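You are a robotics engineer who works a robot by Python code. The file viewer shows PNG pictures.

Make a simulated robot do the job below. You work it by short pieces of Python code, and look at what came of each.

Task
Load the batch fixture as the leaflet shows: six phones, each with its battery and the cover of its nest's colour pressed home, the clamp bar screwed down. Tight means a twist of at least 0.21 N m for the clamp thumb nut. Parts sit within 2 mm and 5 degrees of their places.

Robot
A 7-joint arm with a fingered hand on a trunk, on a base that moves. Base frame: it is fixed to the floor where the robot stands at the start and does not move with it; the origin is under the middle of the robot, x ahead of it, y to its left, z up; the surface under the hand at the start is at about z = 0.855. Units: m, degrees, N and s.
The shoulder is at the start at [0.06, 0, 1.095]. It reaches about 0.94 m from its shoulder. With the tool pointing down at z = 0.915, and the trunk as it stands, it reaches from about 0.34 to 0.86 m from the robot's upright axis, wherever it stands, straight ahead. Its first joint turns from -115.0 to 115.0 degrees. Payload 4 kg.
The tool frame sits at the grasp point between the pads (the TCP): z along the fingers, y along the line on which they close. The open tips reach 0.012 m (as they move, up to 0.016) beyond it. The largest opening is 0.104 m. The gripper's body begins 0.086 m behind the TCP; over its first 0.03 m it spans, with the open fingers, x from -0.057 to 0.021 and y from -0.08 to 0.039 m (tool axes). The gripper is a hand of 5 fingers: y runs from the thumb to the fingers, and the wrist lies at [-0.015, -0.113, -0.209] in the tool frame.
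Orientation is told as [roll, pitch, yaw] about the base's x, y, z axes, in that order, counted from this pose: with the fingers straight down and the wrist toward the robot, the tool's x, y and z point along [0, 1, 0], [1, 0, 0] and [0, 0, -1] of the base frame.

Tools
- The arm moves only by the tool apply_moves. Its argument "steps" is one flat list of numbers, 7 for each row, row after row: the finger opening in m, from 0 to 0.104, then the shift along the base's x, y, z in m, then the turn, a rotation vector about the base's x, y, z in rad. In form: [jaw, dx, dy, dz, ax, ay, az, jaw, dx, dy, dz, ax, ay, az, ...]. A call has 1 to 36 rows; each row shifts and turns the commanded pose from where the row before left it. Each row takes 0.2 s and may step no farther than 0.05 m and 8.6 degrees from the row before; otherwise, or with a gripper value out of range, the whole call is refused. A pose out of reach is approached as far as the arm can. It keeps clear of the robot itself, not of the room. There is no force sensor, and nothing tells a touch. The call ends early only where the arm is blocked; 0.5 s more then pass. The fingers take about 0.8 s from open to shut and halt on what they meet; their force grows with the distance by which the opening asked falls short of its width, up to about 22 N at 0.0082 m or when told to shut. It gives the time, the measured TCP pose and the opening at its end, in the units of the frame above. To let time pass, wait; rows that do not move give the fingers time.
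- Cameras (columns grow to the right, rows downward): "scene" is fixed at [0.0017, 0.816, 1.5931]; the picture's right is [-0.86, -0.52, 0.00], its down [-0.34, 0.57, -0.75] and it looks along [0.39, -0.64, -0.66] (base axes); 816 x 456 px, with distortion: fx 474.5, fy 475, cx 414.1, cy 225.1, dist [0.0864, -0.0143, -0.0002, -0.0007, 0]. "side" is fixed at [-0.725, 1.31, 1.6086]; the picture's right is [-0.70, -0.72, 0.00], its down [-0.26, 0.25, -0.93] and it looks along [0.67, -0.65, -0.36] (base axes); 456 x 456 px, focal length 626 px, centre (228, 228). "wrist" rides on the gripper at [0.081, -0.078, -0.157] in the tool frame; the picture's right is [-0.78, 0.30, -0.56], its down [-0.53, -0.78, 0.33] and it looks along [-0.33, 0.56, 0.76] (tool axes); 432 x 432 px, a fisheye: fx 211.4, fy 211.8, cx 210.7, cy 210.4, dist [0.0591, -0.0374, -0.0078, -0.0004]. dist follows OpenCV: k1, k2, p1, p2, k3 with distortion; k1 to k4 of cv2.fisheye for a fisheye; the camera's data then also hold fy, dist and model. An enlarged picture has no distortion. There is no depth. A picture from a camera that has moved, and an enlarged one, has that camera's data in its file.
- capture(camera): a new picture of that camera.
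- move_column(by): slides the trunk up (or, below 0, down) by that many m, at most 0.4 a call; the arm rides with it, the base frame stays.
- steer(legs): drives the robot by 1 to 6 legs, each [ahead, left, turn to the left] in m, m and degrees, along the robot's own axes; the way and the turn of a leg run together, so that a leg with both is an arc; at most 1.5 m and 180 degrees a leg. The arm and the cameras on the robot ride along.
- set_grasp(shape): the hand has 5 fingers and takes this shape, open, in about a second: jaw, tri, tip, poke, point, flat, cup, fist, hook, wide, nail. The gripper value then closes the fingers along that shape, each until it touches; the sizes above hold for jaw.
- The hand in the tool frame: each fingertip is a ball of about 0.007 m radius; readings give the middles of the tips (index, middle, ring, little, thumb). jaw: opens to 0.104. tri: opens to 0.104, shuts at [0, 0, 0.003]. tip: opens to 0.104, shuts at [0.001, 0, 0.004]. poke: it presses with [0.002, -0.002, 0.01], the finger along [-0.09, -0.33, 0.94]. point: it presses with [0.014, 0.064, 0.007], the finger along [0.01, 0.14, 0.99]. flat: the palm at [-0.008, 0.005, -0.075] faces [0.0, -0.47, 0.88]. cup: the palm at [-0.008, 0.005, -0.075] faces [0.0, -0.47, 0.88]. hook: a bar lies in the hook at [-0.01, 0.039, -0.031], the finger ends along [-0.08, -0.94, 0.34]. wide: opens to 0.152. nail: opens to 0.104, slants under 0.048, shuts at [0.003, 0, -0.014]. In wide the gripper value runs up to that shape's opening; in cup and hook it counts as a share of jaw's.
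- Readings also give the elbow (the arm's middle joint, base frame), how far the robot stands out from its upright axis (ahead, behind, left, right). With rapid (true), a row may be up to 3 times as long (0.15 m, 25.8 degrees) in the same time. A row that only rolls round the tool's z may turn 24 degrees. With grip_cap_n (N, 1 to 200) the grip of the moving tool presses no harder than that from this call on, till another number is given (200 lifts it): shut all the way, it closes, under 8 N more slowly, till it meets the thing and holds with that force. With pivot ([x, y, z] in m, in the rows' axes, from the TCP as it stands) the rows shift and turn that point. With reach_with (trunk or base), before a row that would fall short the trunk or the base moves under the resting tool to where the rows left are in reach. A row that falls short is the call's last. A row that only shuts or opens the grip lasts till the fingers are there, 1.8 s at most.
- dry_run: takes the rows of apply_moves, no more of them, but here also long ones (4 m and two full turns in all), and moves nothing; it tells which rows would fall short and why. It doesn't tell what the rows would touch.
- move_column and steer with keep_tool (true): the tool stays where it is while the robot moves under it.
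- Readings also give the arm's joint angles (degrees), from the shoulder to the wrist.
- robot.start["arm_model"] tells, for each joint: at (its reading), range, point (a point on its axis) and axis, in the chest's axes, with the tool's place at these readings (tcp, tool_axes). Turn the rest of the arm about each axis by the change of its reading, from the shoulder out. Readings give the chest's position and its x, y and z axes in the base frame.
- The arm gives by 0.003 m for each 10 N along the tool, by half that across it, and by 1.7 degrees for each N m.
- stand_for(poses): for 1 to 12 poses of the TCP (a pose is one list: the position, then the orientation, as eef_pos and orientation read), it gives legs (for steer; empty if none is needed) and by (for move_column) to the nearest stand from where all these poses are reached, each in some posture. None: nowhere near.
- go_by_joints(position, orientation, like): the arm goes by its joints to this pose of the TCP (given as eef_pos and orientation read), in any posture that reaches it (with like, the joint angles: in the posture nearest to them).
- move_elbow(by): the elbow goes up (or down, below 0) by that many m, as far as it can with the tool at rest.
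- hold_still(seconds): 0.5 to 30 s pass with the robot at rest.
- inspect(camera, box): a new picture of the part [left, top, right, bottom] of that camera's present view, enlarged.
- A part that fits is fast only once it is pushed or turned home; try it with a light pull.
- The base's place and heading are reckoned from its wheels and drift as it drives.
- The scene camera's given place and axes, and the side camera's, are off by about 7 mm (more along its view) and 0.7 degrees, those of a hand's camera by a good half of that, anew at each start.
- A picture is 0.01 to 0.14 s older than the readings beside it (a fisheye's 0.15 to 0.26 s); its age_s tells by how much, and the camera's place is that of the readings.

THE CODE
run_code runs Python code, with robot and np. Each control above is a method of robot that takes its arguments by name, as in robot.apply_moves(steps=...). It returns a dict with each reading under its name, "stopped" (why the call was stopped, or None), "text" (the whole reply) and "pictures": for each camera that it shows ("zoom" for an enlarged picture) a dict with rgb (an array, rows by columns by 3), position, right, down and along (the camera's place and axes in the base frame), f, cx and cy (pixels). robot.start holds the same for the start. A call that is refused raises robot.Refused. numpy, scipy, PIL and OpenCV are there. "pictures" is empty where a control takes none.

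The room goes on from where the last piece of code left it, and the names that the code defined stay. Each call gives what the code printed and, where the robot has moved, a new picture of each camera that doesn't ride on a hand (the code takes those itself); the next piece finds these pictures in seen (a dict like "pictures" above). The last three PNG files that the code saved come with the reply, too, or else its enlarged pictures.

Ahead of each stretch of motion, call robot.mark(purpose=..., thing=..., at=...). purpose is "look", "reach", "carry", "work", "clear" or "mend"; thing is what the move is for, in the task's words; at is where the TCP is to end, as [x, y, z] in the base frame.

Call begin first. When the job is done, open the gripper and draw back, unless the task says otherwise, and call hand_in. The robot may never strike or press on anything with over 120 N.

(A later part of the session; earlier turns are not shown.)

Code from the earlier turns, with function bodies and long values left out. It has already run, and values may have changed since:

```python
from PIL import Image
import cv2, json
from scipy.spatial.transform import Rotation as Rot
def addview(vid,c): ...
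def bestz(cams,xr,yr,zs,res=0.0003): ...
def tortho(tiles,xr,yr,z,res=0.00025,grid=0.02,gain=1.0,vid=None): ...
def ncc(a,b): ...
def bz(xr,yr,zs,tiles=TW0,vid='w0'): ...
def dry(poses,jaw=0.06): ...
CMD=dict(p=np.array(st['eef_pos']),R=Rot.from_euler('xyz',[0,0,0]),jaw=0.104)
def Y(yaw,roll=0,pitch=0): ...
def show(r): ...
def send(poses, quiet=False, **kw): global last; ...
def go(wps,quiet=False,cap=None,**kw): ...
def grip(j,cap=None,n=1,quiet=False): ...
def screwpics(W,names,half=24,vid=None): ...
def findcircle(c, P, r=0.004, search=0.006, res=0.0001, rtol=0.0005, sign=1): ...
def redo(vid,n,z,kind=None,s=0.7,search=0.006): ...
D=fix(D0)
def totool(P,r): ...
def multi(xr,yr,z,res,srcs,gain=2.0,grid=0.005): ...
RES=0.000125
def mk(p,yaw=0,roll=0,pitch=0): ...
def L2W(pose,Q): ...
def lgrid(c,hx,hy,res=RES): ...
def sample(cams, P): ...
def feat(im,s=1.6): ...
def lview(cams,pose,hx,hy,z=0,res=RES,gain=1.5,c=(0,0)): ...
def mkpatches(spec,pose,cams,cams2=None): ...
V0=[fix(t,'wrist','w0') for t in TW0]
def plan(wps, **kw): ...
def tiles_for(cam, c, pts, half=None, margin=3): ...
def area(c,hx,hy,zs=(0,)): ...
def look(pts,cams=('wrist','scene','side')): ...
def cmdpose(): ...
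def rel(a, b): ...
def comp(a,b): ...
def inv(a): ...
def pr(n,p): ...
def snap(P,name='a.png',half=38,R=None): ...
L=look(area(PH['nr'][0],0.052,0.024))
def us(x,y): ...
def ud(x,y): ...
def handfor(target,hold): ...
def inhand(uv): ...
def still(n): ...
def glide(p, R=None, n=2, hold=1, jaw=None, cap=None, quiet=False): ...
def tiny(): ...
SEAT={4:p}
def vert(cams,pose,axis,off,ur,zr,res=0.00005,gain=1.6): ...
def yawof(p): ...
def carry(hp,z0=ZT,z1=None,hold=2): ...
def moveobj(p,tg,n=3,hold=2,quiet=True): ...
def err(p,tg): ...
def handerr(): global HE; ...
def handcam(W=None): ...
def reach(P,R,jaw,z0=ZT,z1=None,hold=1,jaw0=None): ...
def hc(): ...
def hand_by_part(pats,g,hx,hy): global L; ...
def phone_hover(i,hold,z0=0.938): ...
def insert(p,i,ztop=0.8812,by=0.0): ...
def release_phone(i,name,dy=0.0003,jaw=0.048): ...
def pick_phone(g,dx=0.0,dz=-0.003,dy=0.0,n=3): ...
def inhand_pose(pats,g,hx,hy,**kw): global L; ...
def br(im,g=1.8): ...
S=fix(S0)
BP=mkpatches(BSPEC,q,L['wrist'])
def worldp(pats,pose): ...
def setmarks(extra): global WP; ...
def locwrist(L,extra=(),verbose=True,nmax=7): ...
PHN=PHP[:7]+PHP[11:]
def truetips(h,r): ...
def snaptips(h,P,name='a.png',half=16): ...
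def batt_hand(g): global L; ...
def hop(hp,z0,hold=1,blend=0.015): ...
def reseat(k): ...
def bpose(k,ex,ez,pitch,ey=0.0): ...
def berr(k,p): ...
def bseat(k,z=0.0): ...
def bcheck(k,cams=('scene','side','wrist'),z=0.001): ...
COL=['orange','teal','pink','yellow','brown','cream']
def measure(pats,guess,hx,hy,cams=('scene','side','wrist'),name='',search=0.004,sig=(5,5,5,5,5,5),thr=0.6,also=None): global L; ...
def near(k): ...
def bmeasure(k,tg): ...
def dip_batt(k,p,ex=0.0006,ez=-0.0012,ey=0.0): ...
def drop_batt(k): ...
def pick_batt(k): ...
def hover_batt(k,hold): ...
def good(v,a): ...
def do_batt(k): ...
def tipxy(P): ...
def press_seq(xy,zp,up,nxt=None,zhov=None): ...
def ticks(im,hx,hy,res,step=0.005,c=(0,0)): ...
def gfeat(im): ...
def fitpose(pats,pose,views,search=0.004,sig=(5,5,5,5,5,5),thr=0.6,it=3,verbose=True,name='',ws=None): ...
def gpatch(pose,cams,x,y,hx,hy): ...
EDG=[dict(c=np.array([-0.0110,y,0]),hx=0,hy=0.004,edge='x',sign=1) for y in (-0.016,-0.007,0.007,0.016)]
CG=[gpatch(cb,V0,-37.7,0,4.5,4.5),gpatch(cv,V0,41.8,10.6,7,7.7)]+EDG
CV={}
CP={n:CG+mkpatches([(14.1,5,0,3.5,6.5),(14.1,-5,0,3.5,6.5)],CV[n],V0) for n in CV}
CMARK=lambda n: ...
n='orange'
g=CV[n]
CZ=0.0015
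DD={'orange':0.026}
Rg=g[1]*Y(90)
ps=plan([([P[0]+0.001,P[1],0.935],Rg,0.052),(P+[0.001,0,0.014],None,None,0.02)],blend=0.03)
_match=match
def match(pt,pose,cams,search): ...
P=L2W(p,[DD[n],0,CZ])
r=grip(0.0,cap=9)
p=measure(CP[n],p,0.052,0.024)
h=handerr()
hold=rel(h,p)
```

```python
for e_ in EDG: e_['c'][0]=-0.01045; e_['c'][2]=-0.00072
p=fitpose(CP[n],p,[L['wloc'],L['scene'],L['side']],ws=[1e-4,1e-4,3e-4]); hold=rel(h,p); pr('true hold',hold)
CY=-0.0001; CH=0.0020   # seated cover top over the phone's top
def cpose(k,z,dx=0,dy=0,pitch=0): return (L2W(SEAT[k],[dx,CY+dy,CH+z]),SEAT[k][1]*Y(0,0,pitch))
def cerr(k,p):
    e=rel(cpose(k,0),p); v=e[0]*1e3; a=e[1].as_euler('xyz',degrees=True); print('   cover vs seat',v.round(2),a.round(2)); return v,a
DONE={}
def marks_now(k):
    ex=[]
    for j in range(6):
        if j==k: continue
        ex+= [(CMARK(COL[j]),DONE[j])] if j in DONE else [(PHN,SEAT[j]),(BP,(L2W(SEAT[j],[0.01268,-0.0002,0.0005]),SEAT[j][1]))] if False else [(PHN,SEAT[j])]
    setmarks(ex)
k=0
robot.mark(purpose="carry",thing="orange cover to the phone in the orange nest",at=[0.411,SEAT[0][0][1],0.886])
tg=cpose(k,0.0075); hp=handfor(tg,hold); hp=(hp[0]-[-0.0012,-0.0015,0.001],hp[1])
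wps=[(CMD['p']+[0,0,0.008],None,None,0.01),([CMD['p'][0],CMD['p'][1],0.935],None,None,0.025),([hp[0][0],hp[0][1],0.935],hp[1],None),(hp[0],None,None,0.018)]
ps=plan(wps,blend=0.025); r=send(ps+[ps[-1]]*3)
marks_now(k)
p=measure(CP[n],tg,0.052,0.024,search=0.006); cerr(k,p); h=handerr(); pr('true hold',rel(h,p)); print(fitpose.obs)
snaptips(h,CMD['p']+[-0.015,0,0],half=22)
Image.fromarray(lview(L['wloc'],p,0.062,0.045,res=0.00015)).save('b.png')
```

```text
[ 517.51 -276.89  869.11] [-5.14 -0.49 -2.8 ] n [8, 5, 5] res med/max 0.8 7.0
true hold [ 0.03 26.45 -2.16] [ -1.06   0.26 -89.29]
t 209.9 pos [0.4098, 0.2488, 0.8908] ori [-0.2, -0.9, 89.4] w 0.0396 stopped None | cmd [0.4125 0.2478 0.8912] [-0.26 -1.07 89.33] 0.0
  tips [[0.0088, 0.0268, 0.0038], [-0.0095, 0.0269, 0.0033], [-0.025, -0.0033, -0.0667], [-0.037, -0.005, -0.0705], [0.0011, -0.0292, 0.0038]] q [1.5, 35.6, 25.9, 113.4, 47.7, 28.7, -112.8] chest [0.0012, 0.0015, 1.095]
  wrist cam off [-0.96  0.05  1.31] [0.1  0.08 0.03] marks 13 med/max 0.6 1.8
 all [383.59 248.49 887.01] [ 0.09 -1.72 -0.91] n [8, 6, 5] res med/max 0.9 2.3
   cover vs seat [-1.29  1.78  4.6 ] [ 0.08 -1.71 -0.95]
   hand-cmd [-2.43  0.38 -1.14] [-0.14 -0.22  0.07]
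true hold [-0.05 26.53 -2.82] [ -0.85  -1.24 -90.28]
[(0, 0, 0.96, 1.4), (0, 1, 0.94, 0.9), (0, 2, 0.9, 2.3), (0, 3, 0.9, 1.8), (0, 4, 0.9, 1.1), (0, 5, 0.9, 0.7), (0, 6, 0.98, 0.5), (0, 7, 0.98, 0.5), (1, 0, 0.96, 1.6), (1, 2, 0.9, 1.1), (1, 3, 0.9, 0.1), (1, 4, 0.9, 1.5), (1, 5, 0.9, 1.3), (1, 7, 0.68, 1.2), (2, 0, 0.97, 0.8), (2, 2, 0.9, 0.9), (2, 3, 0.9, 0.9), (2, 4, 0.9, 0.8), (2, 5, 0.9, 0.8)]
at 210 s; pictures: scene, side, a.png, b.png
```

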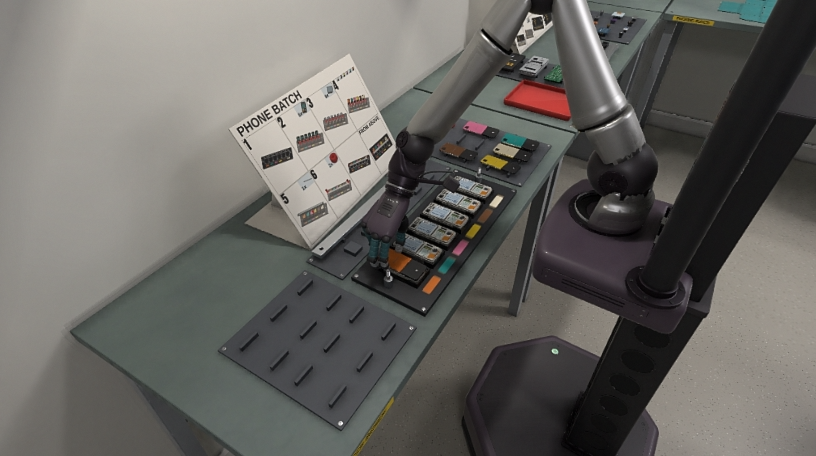

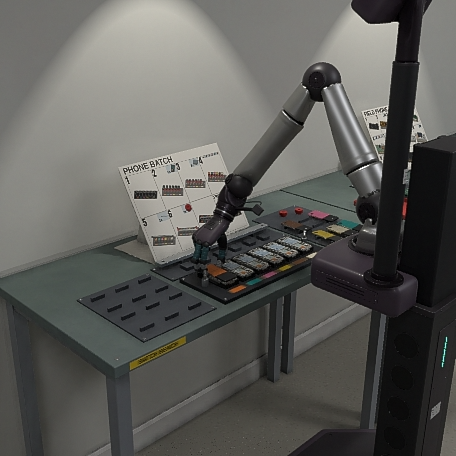

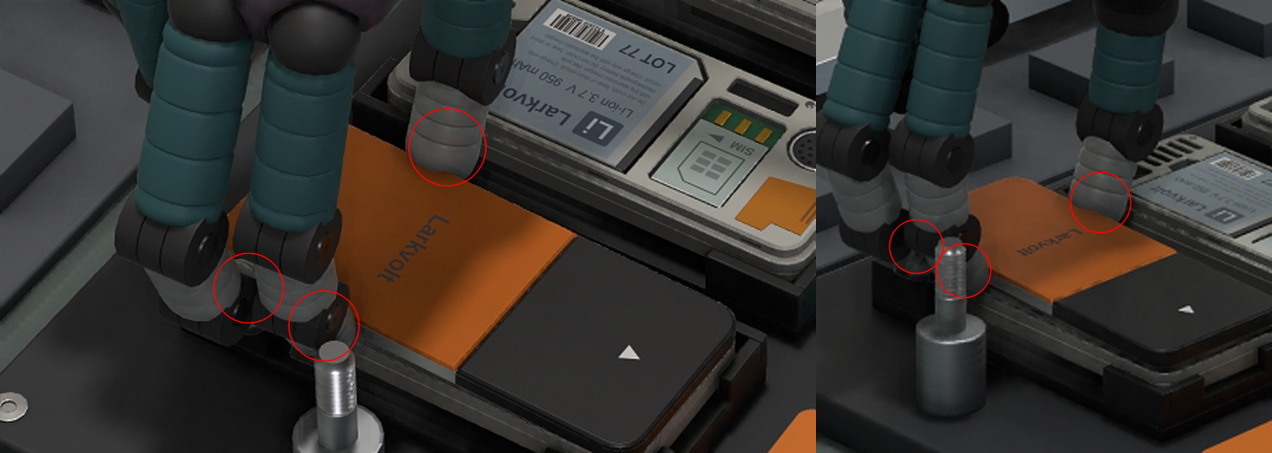

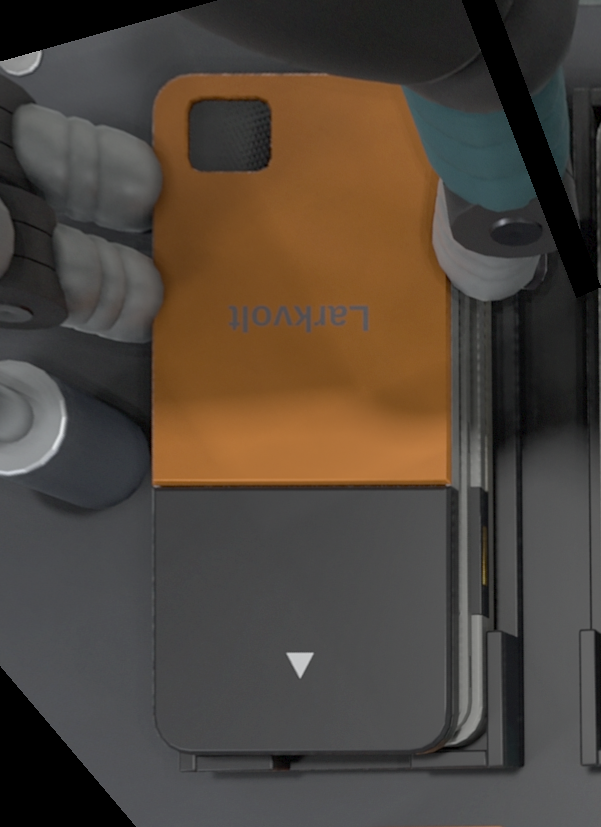

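```python
def cmeasure(n,k,tg,search=0.004):
    p=measure(CP[n],tg,0.052,0.024,search=search); v,a=cerr(k,p); h=handerr(); return p,v,a,h
tg=cpose(k,0.0042,pitch=-0.5)
moveobj(p,tg,n=2,hold=3); p,v,a,h=cmeasure(n,k,tg); pr('true hold',rel(h,p)); tiny()
```

```text
wrist cam off [-0.33 -0.96  0.12] [ 0.02 -0.04 -0.11] marks 13 med/max 0.7 1.5
 all [386.07 245.23 886.87] [ 0.8  -1.16  0.19] n [8, 6, 4] res med/max 1.2 3.9
   cover vs seat [ 1.18 -1.49  4.46] [ 0.79 -1.14  0.15]
   hand-cmd [-1.41 -1.17 -0.29] [ 0.1  -0.58  0.28]
true hold [ 0.05 26.41 -3.19] [ -0.29  -1.52 -90.33]
at 211 s; pictures: scene, side, t.png
```

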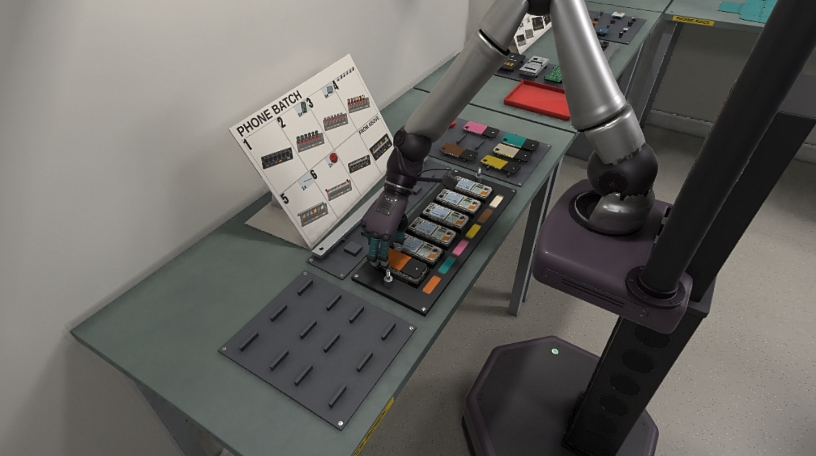

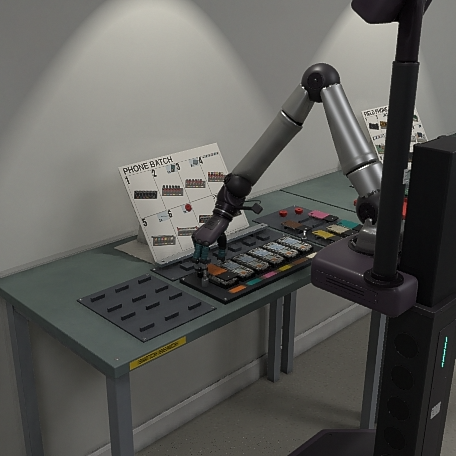

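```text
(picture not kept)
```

```python
LASTD=np.array([1,-1,-1.0])
def nudge(p,tg,n=1,hold=3,rg=0.8):
    # small correction; a reversal of direction overshoots, so ask for less
    global LASTD
    hp=handfor(tg,rel(cmdpose(),p)); dR=(hp[1]*CMD['R'].inv()).as_rotvec()*rg
    piv=p[0]; turn=piv+Rot.from_rotvec(dR).apply(CMD['p']-piv)-CMD['p']
    d=tg[0]-p[0]+turn
    for i in range(3):
        if d[i]*LASTD[i]<0: d[i]=np.sign(d[i])*max(0.55*abs(d[i]),abs(d[i])-0.0012)
        if abs(d[i])>0.00015: LASTD[i]=np.sign(d[i])
    print('   nudge',(d*1e3).round(2),np.degrees(dR).round(2))
    return glide(CMD['p']+d,Rot.from_rotvec(dR)*CMD['R'],n=n,hold=hold,quiet=True)
tg=cpose(k,0.004,pitch=-0.6)
nudge(p,tg); p,v,a,h=cmeasure(n,k,tg); pr('true hold',rel(h,p)); tiny()
```

```text
nudge [-0.63  0.8  -0.69] [-0.63  0.43 -0.13]
  wrist cam off [-0.73 -1.47  0.13] [ 0.02  0.01 -0.04] marks 13 med/max 0.8 1.5
 all [384.95 245.19 886.11] [-0.36 -0.81  1.09] n [8, 6, 5] res med/max 0.9 2.7
   cover vs seat [ 0.06 -1.52  3.7 ] [-0.37 -0.8   1.05]
   hand-cmd [-2.01 -1.38 -0.45] [-0.22 -0.33 -0.04]
true hold [-0.73 26.26 -3.41] [ -0.53  -1.86 -88.99]
at 212 s; pictures: scene, side, t.png
```

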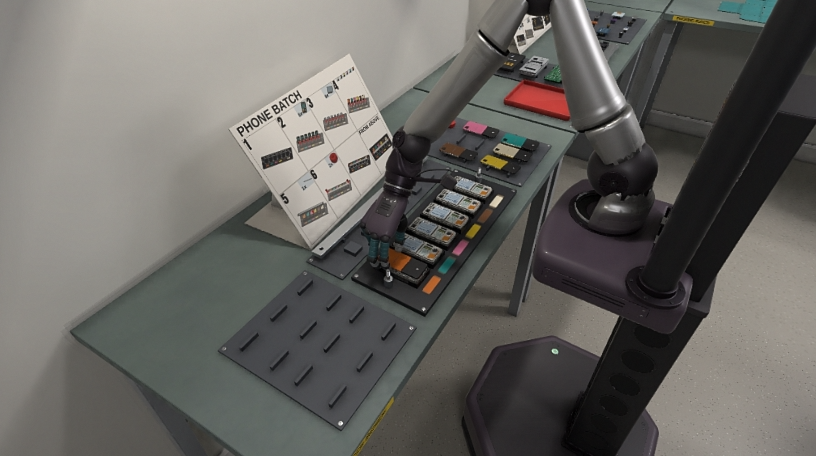

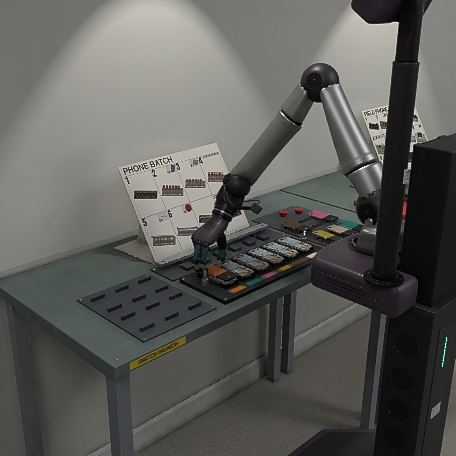

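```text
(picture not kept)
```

```python
tg=cpose(k,0.0037,pitch=-0.5,dy=-0.0002)
nudge(p,tg); p,v,a,h=cmeasure(n,k,tg); pr('true hold',rel(h,p)); tiny()
```

```text
nudge [-0.02  0.89 -0.11] [ 0.3   0.24 -0.84]
  wrist cam off [-1.56 -1.22  0.71] [ 0.05  0.03 -0.04] marks 13 med/max 0.8 1.5
 all [384.83 246.31 886.24] [-0.37 -1.32 -0.12] n [8, 6, 5] res med/max 0.6 2.7
   cover vs seat [-0.06 -0.41  3.84] [-0.38 -1.31 -0.16]
   hand-cmd [-2.05 -1.76  0.01] [-0.15 -0.32  0.33]
true hold [-0.37 26.3  -3.74] [ -0.89  -2.62 -89.72]
at 213 s; pictures: scene, side, t.png
```

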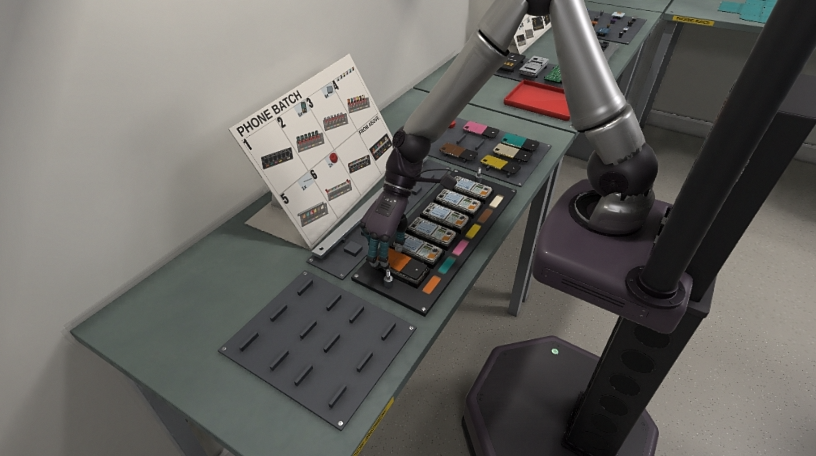

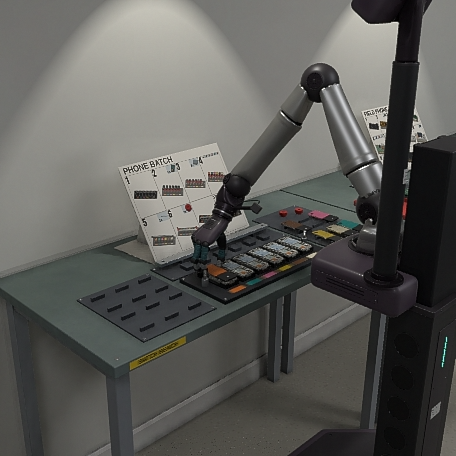

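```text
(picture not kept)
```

```python
c0=CMD['p'].copy(); Rn=Y(0,0.2,0.7)*CMD['R']
send([(c0+[0,0.0001,-0.0012],CMD['R'],0),(c0+[0,0.0001,-0.0024],Rn,0)]+[(c0+[0,0.0001,-0.0032],Rn,0)]*4,quiet=True)
p,v,a,h=cmeasure(n,k,cpose(k,0.001)); pr('true hold',rel(h,p)); snaptips(h,CMD['p']+[-0.02,0,-0.005],half=20)
```

```text
wrist cam off [-0.49 -1.42  0.08] [ 0.02  0.04 -0.01] marks 13 med/max 0.8 1.4
 all [385.22 246.66 885.41] [-0.16 -0.13 -0.82] n [8, 6, 4] res med/max 0.6 1.5
   cover vs seat [ 0.33 -0.05  3.  ] [-0.17 -0.12 -0.86]
   hand-cmd [-1.51 -1.52  1.5 ] [-0.   -0.39  0.18]
true hold [-0.44 26.44 -3.16] [ -1.01  -2.07 -90.27]
at 214 s; pictures: scene, side, a.png
```

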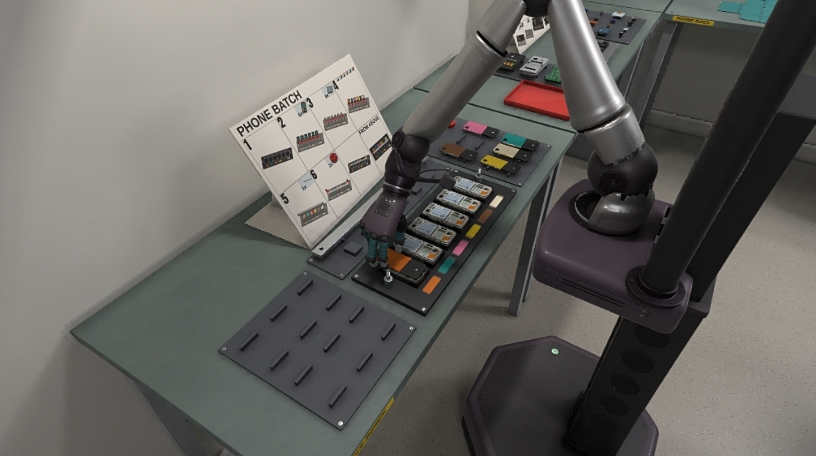

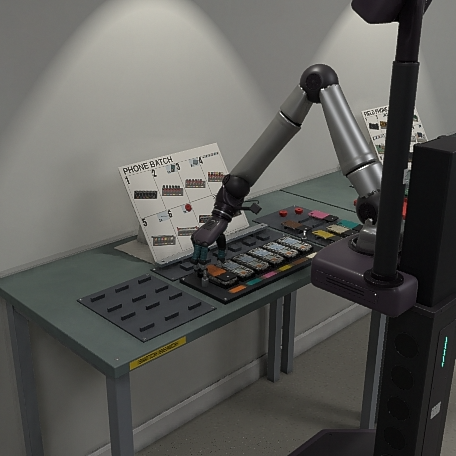

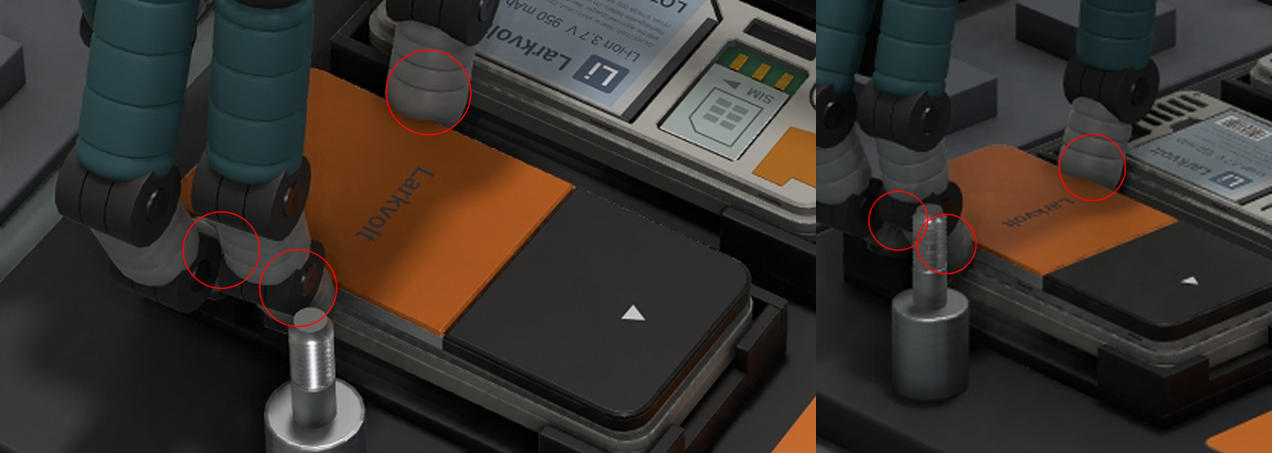

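```python
tg=cpose(k,0.003)
hp=handfor((p[0]+[-0.0002,0,0],Y(0.75)*p[1]),rel(cmdpose(),p))
send([(hp[0]+[0,0,0.0008],hp[1],0),(hp[0]+[0,0,0.0008],hp[1],0),(hp[0]+[0,0,0.0008],hp[1],0),(hp[0]+[0,0,0.0002],hp[1],0),(hp[0]+[0,0,0.0002],hp[1],0),(hp[0]+[0,0,0.0002],hp[1],0)],quiet=True)
p,v,a,h=cmeasure(n,k,p); pr('true hold',rel(h,p))
Image.fromarray(np.vstack([vert(L['side'],SEAT[k],'y',0.0225,(-0.01,0.06),(-0.008,0.008),res=0.00006,gain=2.2),vert(L['scene'],SEAT[k],'y',0.0225,(-0.01,0.06),(-0.008,0.008),res=0.00006,gain=2.2),vert(L['side'],SEAT[k],'x',-0.0515,(-0.035,0.035),(-0.008,0.008),res=0.00006,gain=2.2)])).save('a.png')
```

```text
wrist cam off [ 0.22 -1.67  0.93] [ 0.06 -0.02 -0.09] marks 13 med/max 0.7 1.4
 all [385.31 247.64 884.44] [-0.18 -0.96  0.6 ] n [8, 6, 5] res med/max 2.0 8.7
   cover vs seat [0.42 0.92 2.03] [-0.19 -0.95  0.56]
   hand-cmd [-1.42 -0.33  0.88] [-0.14 -0.41 -0.15]
true hold [-0.82 26.19 -3.69] [ -0.93  -2.87 -89.26]
at 216 s; pictures: scene, side, a.png
```

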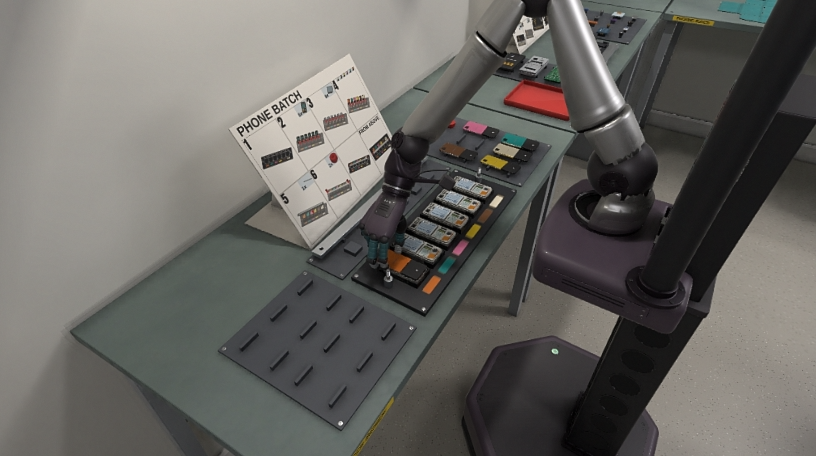

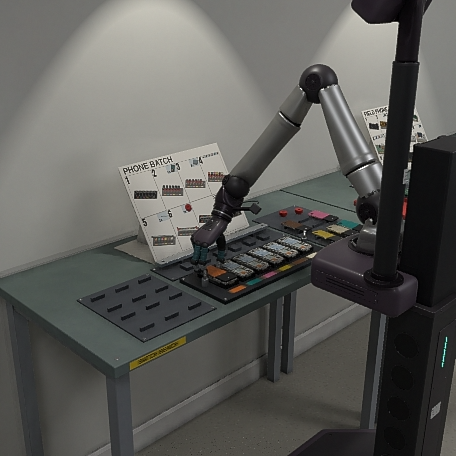

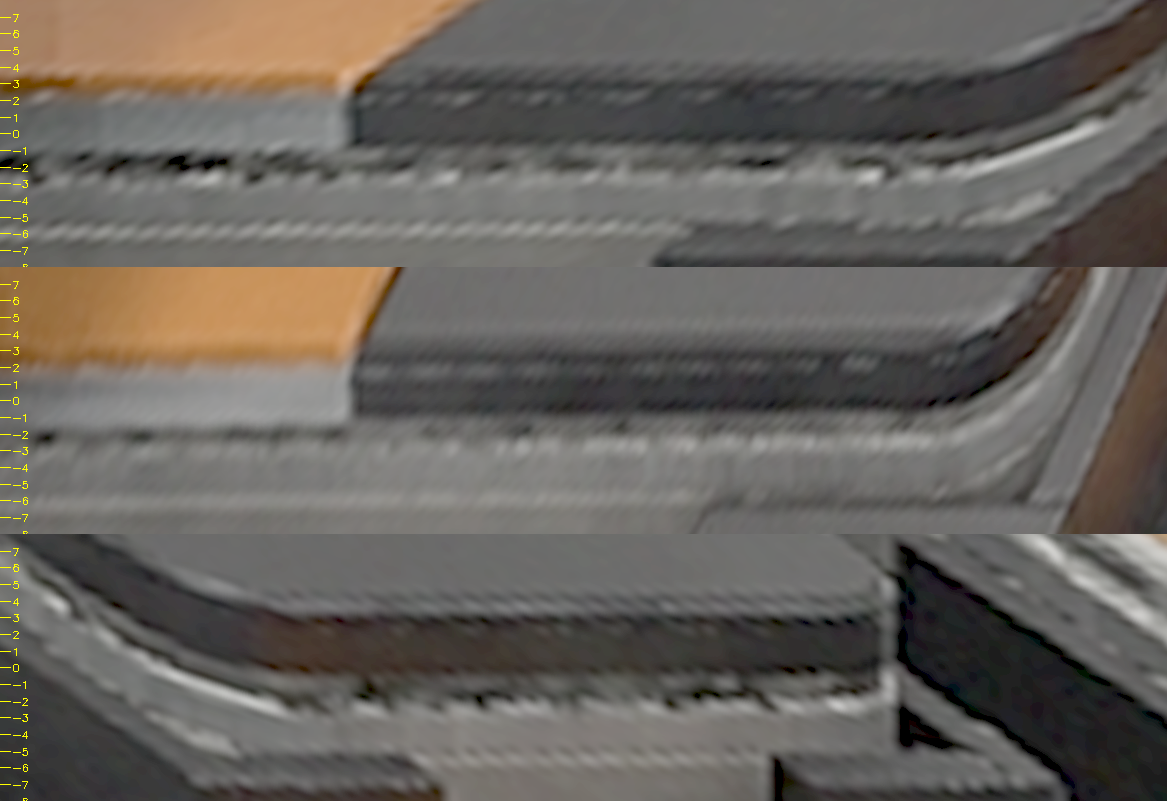

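```python
c0=CMD['p'].copy(); Rn=Y(-0.3,0,0.3)*CMD['R']
send([(c0+[-0.0001,-0.0007,0.0003],Rn,0)]*2+[(c0+[-0.0001,-0.0007,-0.0005],Rn,0)]*4,quiet=True)
p,v,a,h=cmeasure(n,k,p); pr('true hold',rel(h,p)); tiny()
```

```text
wrist cam off [-0.23 -0.87 -0.36] [-0.02 -0.04 -0.12] marks 13 med/max 0.7 1.4
 all [384.88 247.35 884.22] [0.45 0.03 0.25] n [8, 6, 5] res med/max 0.6 2.2
   cover vs seat [-0.01  0.63  1.81] [0.44 0.04 0.21]
   hand-cmd [-1.45 -0.22  0.89] [-0.1  -0.66  0.17]
true hold [-0.52 26.51 -3.45] [ -0.32  -1.93 -89.64]
at 217 s; pictures: scene, side, t.png
```

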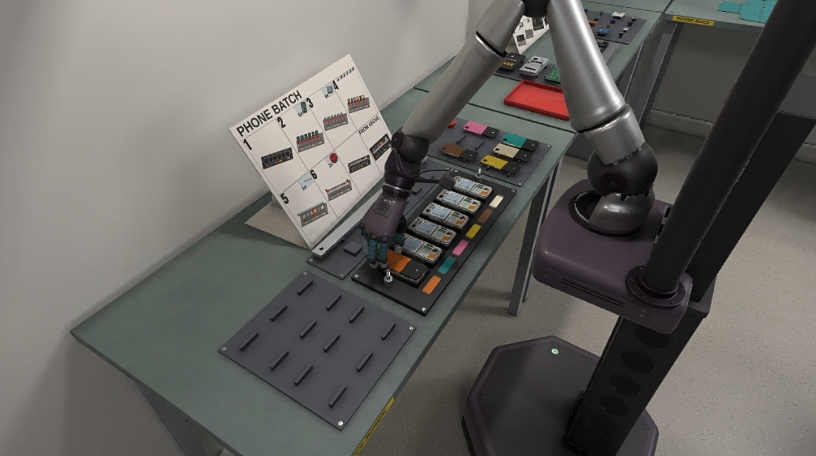

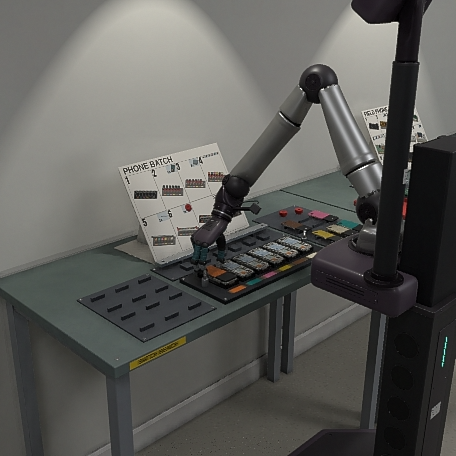

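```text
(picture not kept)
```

```python
robot.mark(purpose="clear",thing="orange cover",at=[0.41,0.247,0.90])
send([(CMD['p'],CMD['R'],0.048)],quiet=True)
p,v,a,h=cmeasure(n,k,p); snaptips(h,CMD['p']+[-0.02,0,-0.005],half=20)
```

```text
wrist cam off [-0.21 -0.92 -0.33] [-0.02 -0.04 -0.12] marks 13 med/max 0.7 1.4
 all [384.82 247.07 882.58] [ 0.01 -0.39  0.45] n [8, 6, 5] res med/max 0.7 1.9
   cover vs seat [-0.07  0.35  0.17] [ 0.   -0.38  0.41]
   hand-cmd [-1.44 -0.27  0.9 ] [-0.11 -0.65  0.17]
at 218 s; pictures: scene, side, a.png
```

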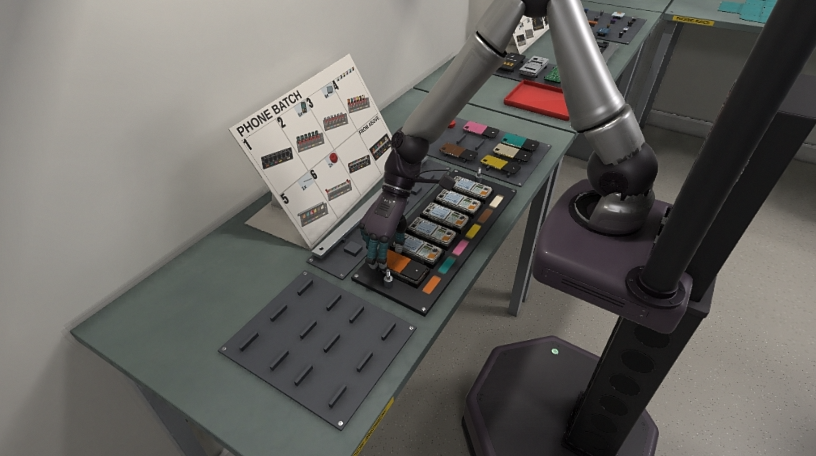

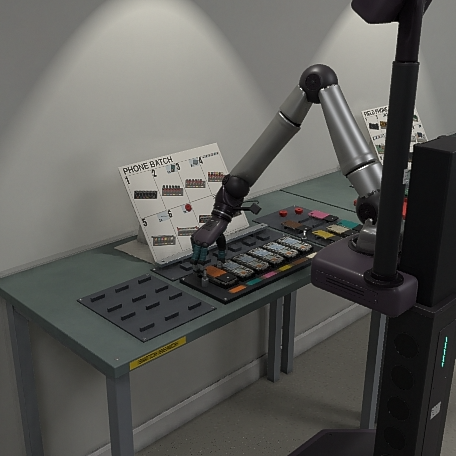

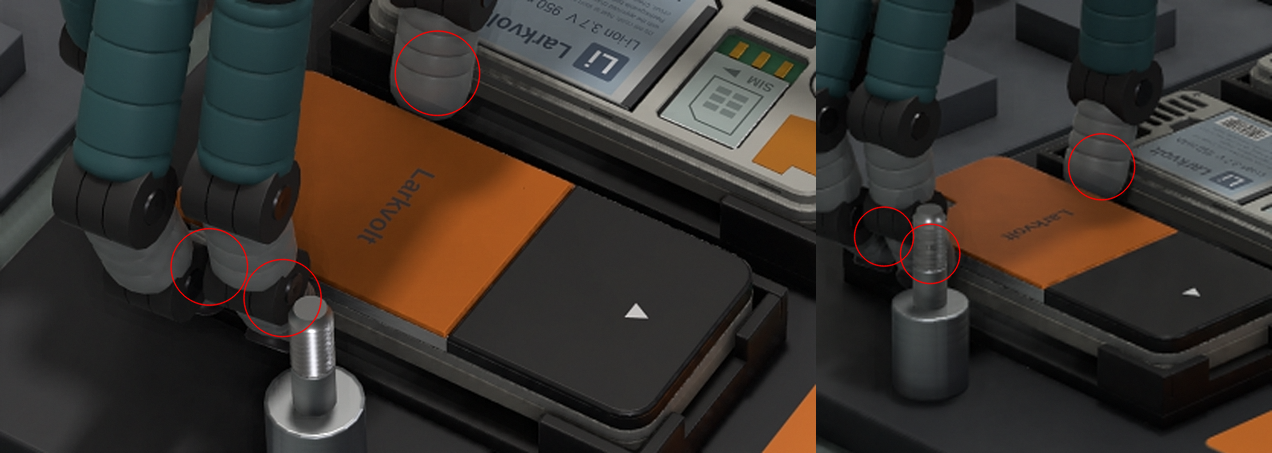

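```python
DONE[0]=p; LEFT=['teal','pink','yellow','brown','cream']
DD.update(cream=0.014,brown=0.0,yellow=0.003,pink=0.0,teal=0.0)
OFFC=np.array([-0.0015,-0.0008,0.0])
def cover_hover(n,jaw,dy=0.0,up=0.013,z0=0.93):
    g=CV[n]; P=L2W(g,[DD[n],dy,CZ]); Rg=g[1]*Y(90)
    robot.mark(purpose="reach",thing=n+" cover",at=P.tolist())
    c=P-OFFC+[0,0,up]
    ps=plan([([CMD['p'][0],CMD['p'][1],z0],None,None,0.02),([c[0],c[1],z0],Rg,jaw),(c,None,None,0.018)],blend=0.022)
    send(ps+[ps[-1]]*3,quiet=True)
    setmarks([(CMARK(m),CV[m]) for m in LEFT if m!=n]+[(CMARK(COL[j]),DONE[j]) if j in DONE else (PHN,SEAT[j]) for j in (4,5)])
    return cover_look(n,True)
def cover_look(n,renew=False):
    p=measure(CP[n],CV[n],0.052,0.024,sig=(2,2,1,0.3,0.2,2)); h=handerr(); pr('rel',rel(h,p)); CV[n]=p
    if renew: CP[n]=CG+mkpatches([(14.1,5,0,3.5,6.5),(14.1,-5,0,3.5,6.5)],p,L['wloc'])
    return p,h
n='cream'; CZ=0.002
p,h=cover_hover(n,0.0515,dy=0.0023)
Image.fromarray(lview(L['wloc'],p,0.056,0.055,res=0.00015)).save('b.png')
```

```text
wrist cam off [-0.45 -1.97  0.71] [ 0.28 -0.09  0.05] marks 10 med/max 0.9 5.3
 all [ 360.06 -287.22  870.2 ] [ 0.01 -0.13 -0.03] n [8, 5, 5] res med/max 0.7 3.9
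   hand-cmd [-1.18 -1.85  0.37] [ 0.3  -0.14  0.18]
rel [ -1.53  14.41 -15.11] [-3.000e-01  2.000e-02 -9.035e+01]
at 224 s; pictures: scene, side, b.png
```

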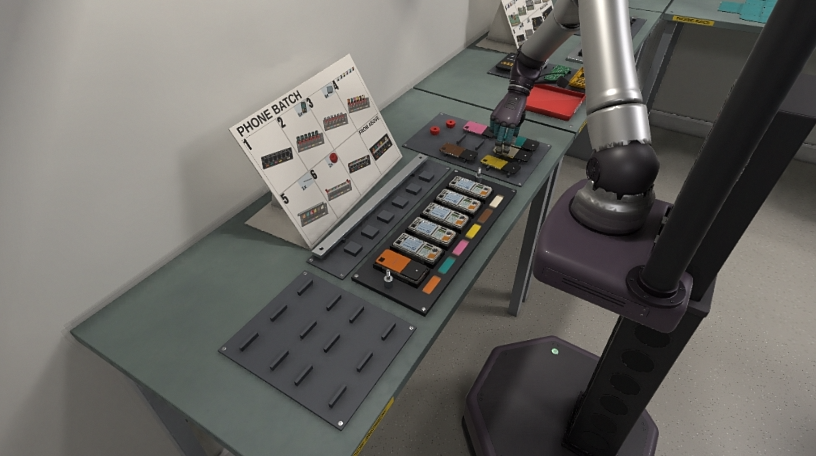

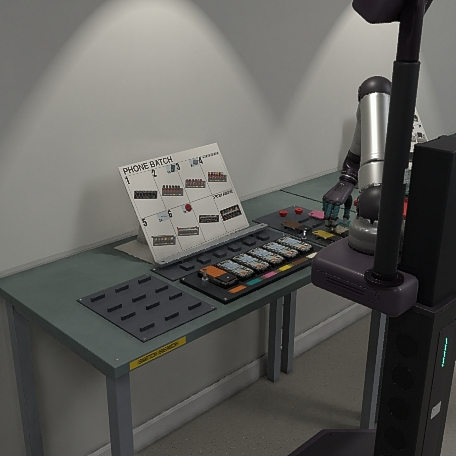

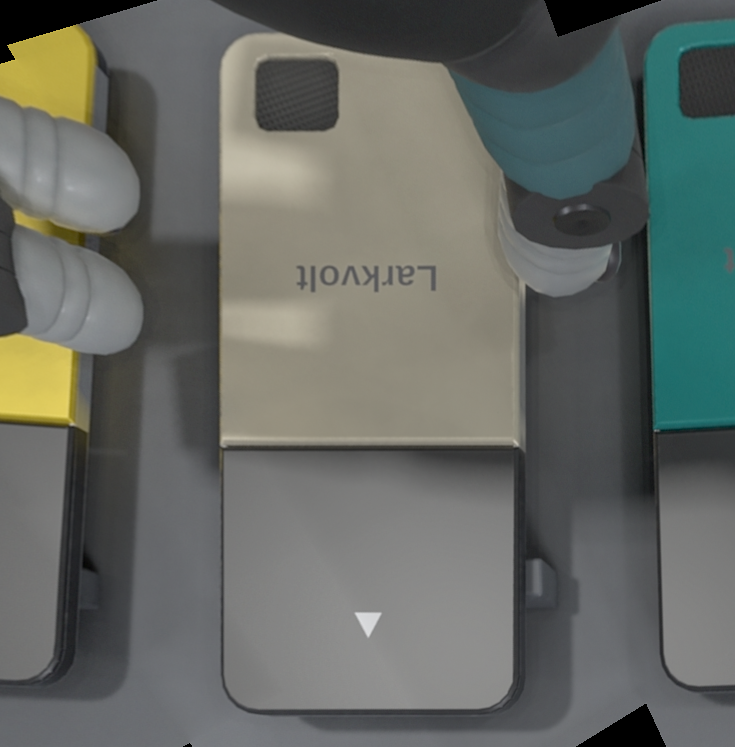

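```python
def cover_grip(n,p,h,dy=0.0,rows=3,lo=0.0010,hi=0.0026):
    P=L2W(p,[DD[n],dy,CZ]); d=P-h[0]; d[:2]*=0.7
    if abs(d[2])>0.003:
        glide(CMD['p']+d,n=rows,hold=3,quiet=True); p,h=cover_look(n)
    for it in range(3):
        q=rel(p,h)[0]
        if lo<q[2]<hi: break
        P=L2W(p,[DD[n],dy,CZ]); d=(P-h[0])*[0.5,0.5,0.7]; glide(CMD['p']+d,n=1,hold=3,quiet=True); p,h=cover_look(n)
    else: print('not settled'); return None
    grip(0.0,cap=9,quiet=True)
    p=measure(CP[n],p,0.052,0.024); h=handerr(); hold=rel(h,p); pr('true hold',hold); LEFT.remove(n)
    return hold
hold=cover_grip(n,p,h,dy=0.0023); snap(CMD['p'],'a.png',16)
```

```text
wrist cam off [ 0.92 -0.48 -0.43] [ 0.08 -0.09 -0.  ] marks 12 med/max 1.05 11.6
 all [ 359.94 -285.25  870.23] [ 0.08 -0.14  0.75] n [8, 5, 4] res med/max 0.7 2.9
   hand-cmd [-0.42 -0.01  0.81] [ 0.25 -0.12  0.18]
rel [-1.86 15.01 -2.4 ] [-1.700e-01 -1.000e-02 -8.957e+01]
  wrist cam off [ 0.87 -0.55 -0.52] [ 0.08 -0.11 -0.01] marks 12 med/max 0.9 5.1
 all [ 359.56 -282.97  870.39] [-0.33 -0.16  1.2 ] n [8, 5, 4] res med/max 0.8 4.5
   hand-cmd [-0.44 -0.01  0.72] [ 0.24 -0.13  0.18]
true hold [ 0.43 15.36 -2.16] [-5.800e-01 -1.000e-02 -8.912e+01]
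at 227 s; pictures: scene, side, a.png
```

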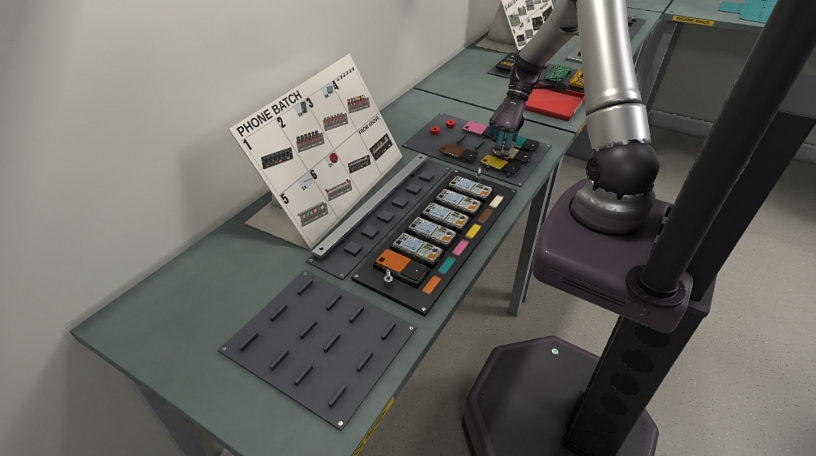

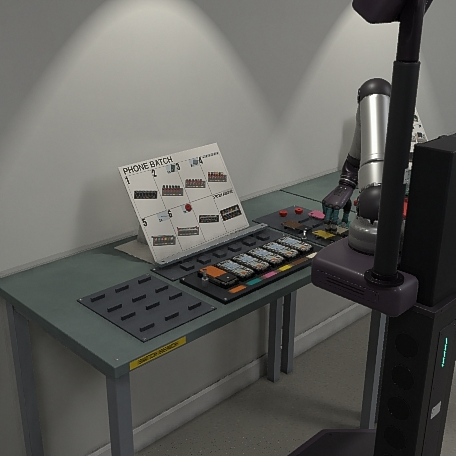

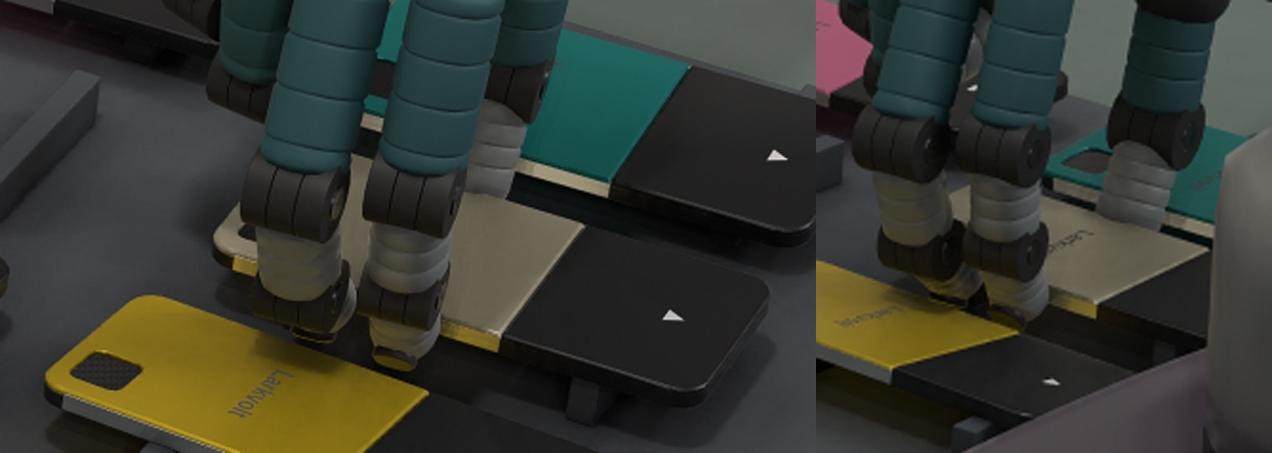

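```python
def cover_carry(n,k,hold,z=0.006,z0=0.932,off=(-0.0012,-0.0005,0.0003),sag=-0.8):
    global LASTD
    robot.mark(purpose="carry",thing=n+" cover to the phone in the "+n+" nest",at=[SEAT[k][0][0]+DD[n],SEAT[k][0][1],0.886])
    a=hold[1].as_euler('xyz',degrees=True); hold=(np.array([0.0,hold[0][1],hold[0][2]-0.0002]),Y(-90)*Y(0,a[0]*0.7,a[1]+sag))
    tg=cpose(k,z,pitch=-0.5); hp=handfor(tg,hold); hp=(hp[0]-off,hp[1]); LASTD=np.array([np.sign(hp[0][0]-CMD['p'][0]),1,-1.0])
    wps=[(CMD['p']+[0,0,0.008],None,None,0.01),([CMD['p'][0],CMD['p'][1],z0],None,None,0.025),([hp[0][0],hp[0][1],z0],hp[1],None),(hp[0],None,None,0.015)]
    ps=plan(wps,blend=0.018); send(ps+[ps[-1]]*3,quiet=True)
    marks_now(k)
    p,v,a,h=cmeasure(n,k,tg,search=0.006); pr('true hold',rel(h,p)); return p,v,a
k=5
p,v,a=cover_carry(n,k,hold); snap(CMD['p']+[-0.01,0,0],'a.png',18)
```

```text
wrist cam off [-0.26 -0.8   0.05] [-0.08 -0.02 -0.08] marks 27 med/max 1.1 3.3
 all [384.23 -73.02 888.71] [-0.41 -0.94  0.96] n [8, 5, 5] res med/max 0.5 1.7
   cover vs seat [-0.24 -0.08  6.33] [-0.43 -0.91  1.03]
   hand-cmd [-1.54 -0.75  0.6 ] [ 0.2  -0.41  0.34]
true hold [ 0.25 15.27 -2.22] [ -1.02  -0.8  -89.3 ]
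at 230 s; pictures: scene, side, a.png
```

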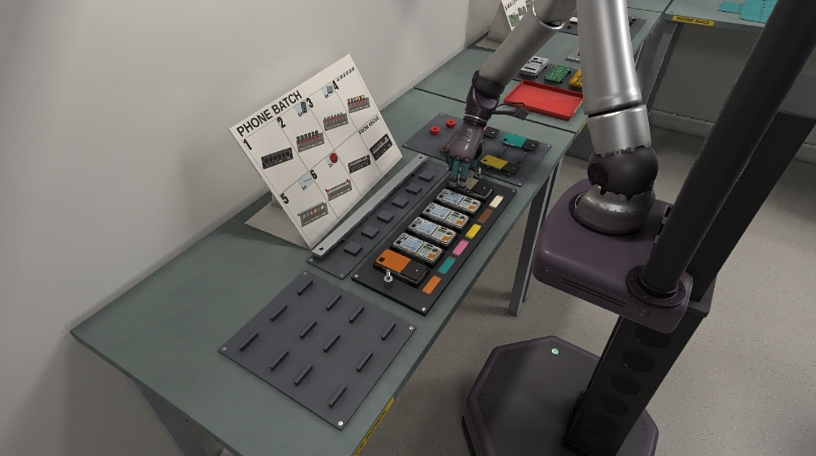

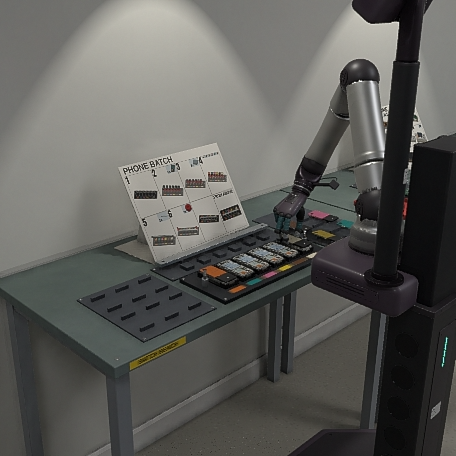

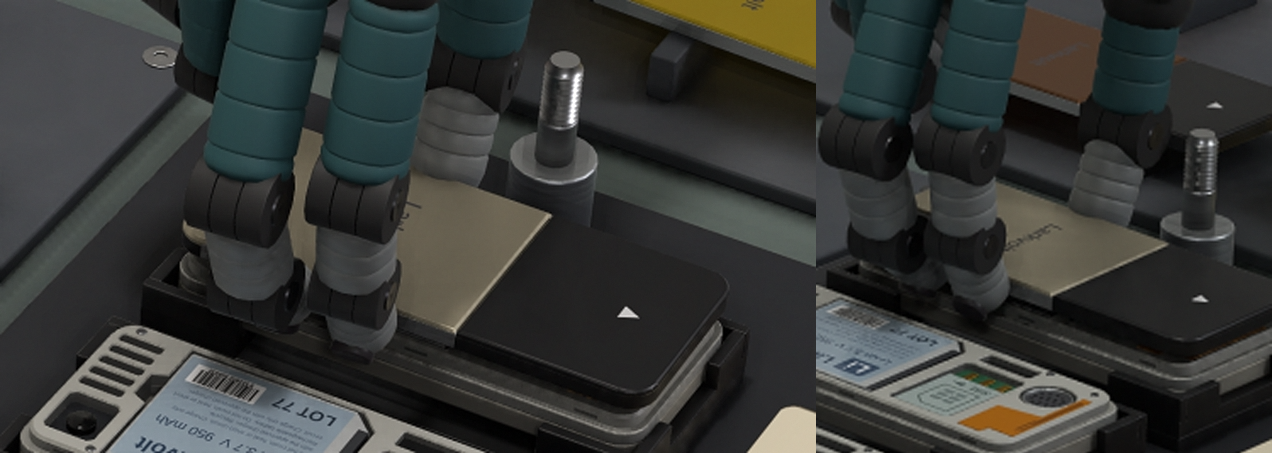

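```python
CY=0.0001
def ends(v,a): return v[2]+0.87*a[1]*np.array([1,-1])+0.38*abs(a[0])*0.5, v[1]+0.85*a[2]*np.array([-1,1])   # near, far
def cover_step(n,k,p,z,relieve=0.0,gain=0.7):
    v,a=cerr(k,p)
    dR=np.radians([-a[0]*0.6,(-0.3-a[1])*0.6,-a[2]*0.7]); piv=p[0]; turn=piv+Rot.from_rotvec(dR).apply(CMD['p']-piv)-CMD['p']
    d=np.array([-v[0]*gain,-v[1]*gain,0])*1e-3+turn; dz=z-v[2]*1e-3; Rn=Rot.from_rotvec(dR)*CMD['R']; c0=CMD['p']+d
    print('   step',(d*1e3).round(2),round(dz*1e3,2),np.degrees(dR).round(2))
    if relieve: rows=[(c0+[0,0,relieve],Rn,0)]*2+[(c0+[0,0,(relieve+dz)/2],Rn,0)]
    else: rows=[(c0+[0,0,dz*0.15],Rn,0),(c0+[0,0,dz*0.45],Rn,0),(c0+[0,0,dz*0.8],Rn,0)]
    send(rows+[(c0+[0,0,dz],Rn,0)]*4,quiet=True)
    p,v,a,h=cmeasure(n,k,cpose(k,max(z,0.002))); zz,yy=ends(v,a); print('   ends z',zz.round(2),'y',yy.round(2)); return p,v,a
def cover_release(n,k,p,jaw=0.0475,dy=0.0003):
    robot.mark(purpose="clear",thing=n+" cover",at=[SEAT[k][0][0]+DD[n],SEAT[k][0][1],0.93])
    send([(CMD['p']+[0,dy,0.0002],CMD['R'],jaw)]*4,quiet=True)
    p,v,a,h=cmeasure(n,k,cpose(k,0.0005)); DONE[k]=p; return p,v,a
p,v,a=cover_step(n,k,p,0.0012)
if ends(v,a)[0].max()<2.4: p,v,a=cover_release(n,k,p,dy=0)
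tiny()
```

```text
cover vs seat [-0.24 -0.28  6.33] [-0.43 -0.91  1.03]
   step [ 0.18 -0.02 -0.11] -5.13 [ 0.26  0.37 -0.72]
  wrist cam off [-0.18 -1.11  0.08] [ 0.   -0.09 -0.1 ] marks 30 med/max 1.0 4.1
 all [384.46 -73.27 882.7 ] [-0.09 -0.08  0.  ] n [8, 5, 5] res med/max 0.5 1.2
   cover vs seat [-0.01 -0.53  0.32] [-0.11 -0.05  0.07]
   hand-cmd [-1.55 -1.38 -0.18] [ 0.14 -0.13  0.  ]
   ends z [0.3  0.38] y [-0.6  -0.47]
  wrist cam off [ 0.11 -1.19  0.28] [-0.02 -0.03 -0.08] marks 30 med/max 0.95 3.7
 all [384.28 -73.18 882.44] [-0.13 -0.24  0.13] n [8, 5, 6] res med/max 0.6 2.1
   cover vs seat [-0.19 -0.45  0.06] [-0.15 -0.21  0.2 ]
   hand-cmd [-1.95 -1.21 -0.8 ] [ 0.11 -0.07  0.02]
at 234 s; pictures: scene, side, t.png
```

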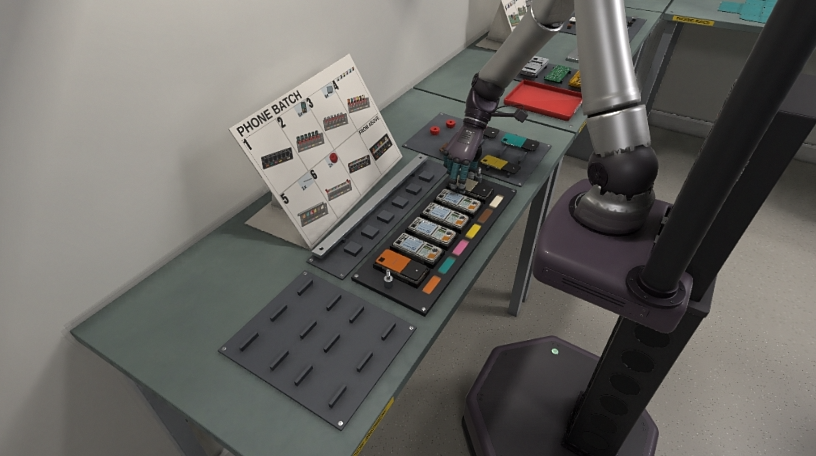

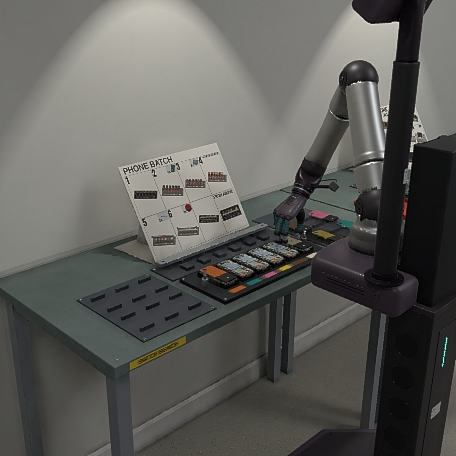

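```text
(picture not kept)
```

```python
print(OFFC,CZ,CY,CH)
c=robot.capture(camera='scene')['pictures']['scene']; Image.fromarray(c['rgb']).save('a.png')
```

```text
[-0.0015 -0.0008  0.    ] 0.002 0.0001 0.002
at 234 s; pictures: a.png
```

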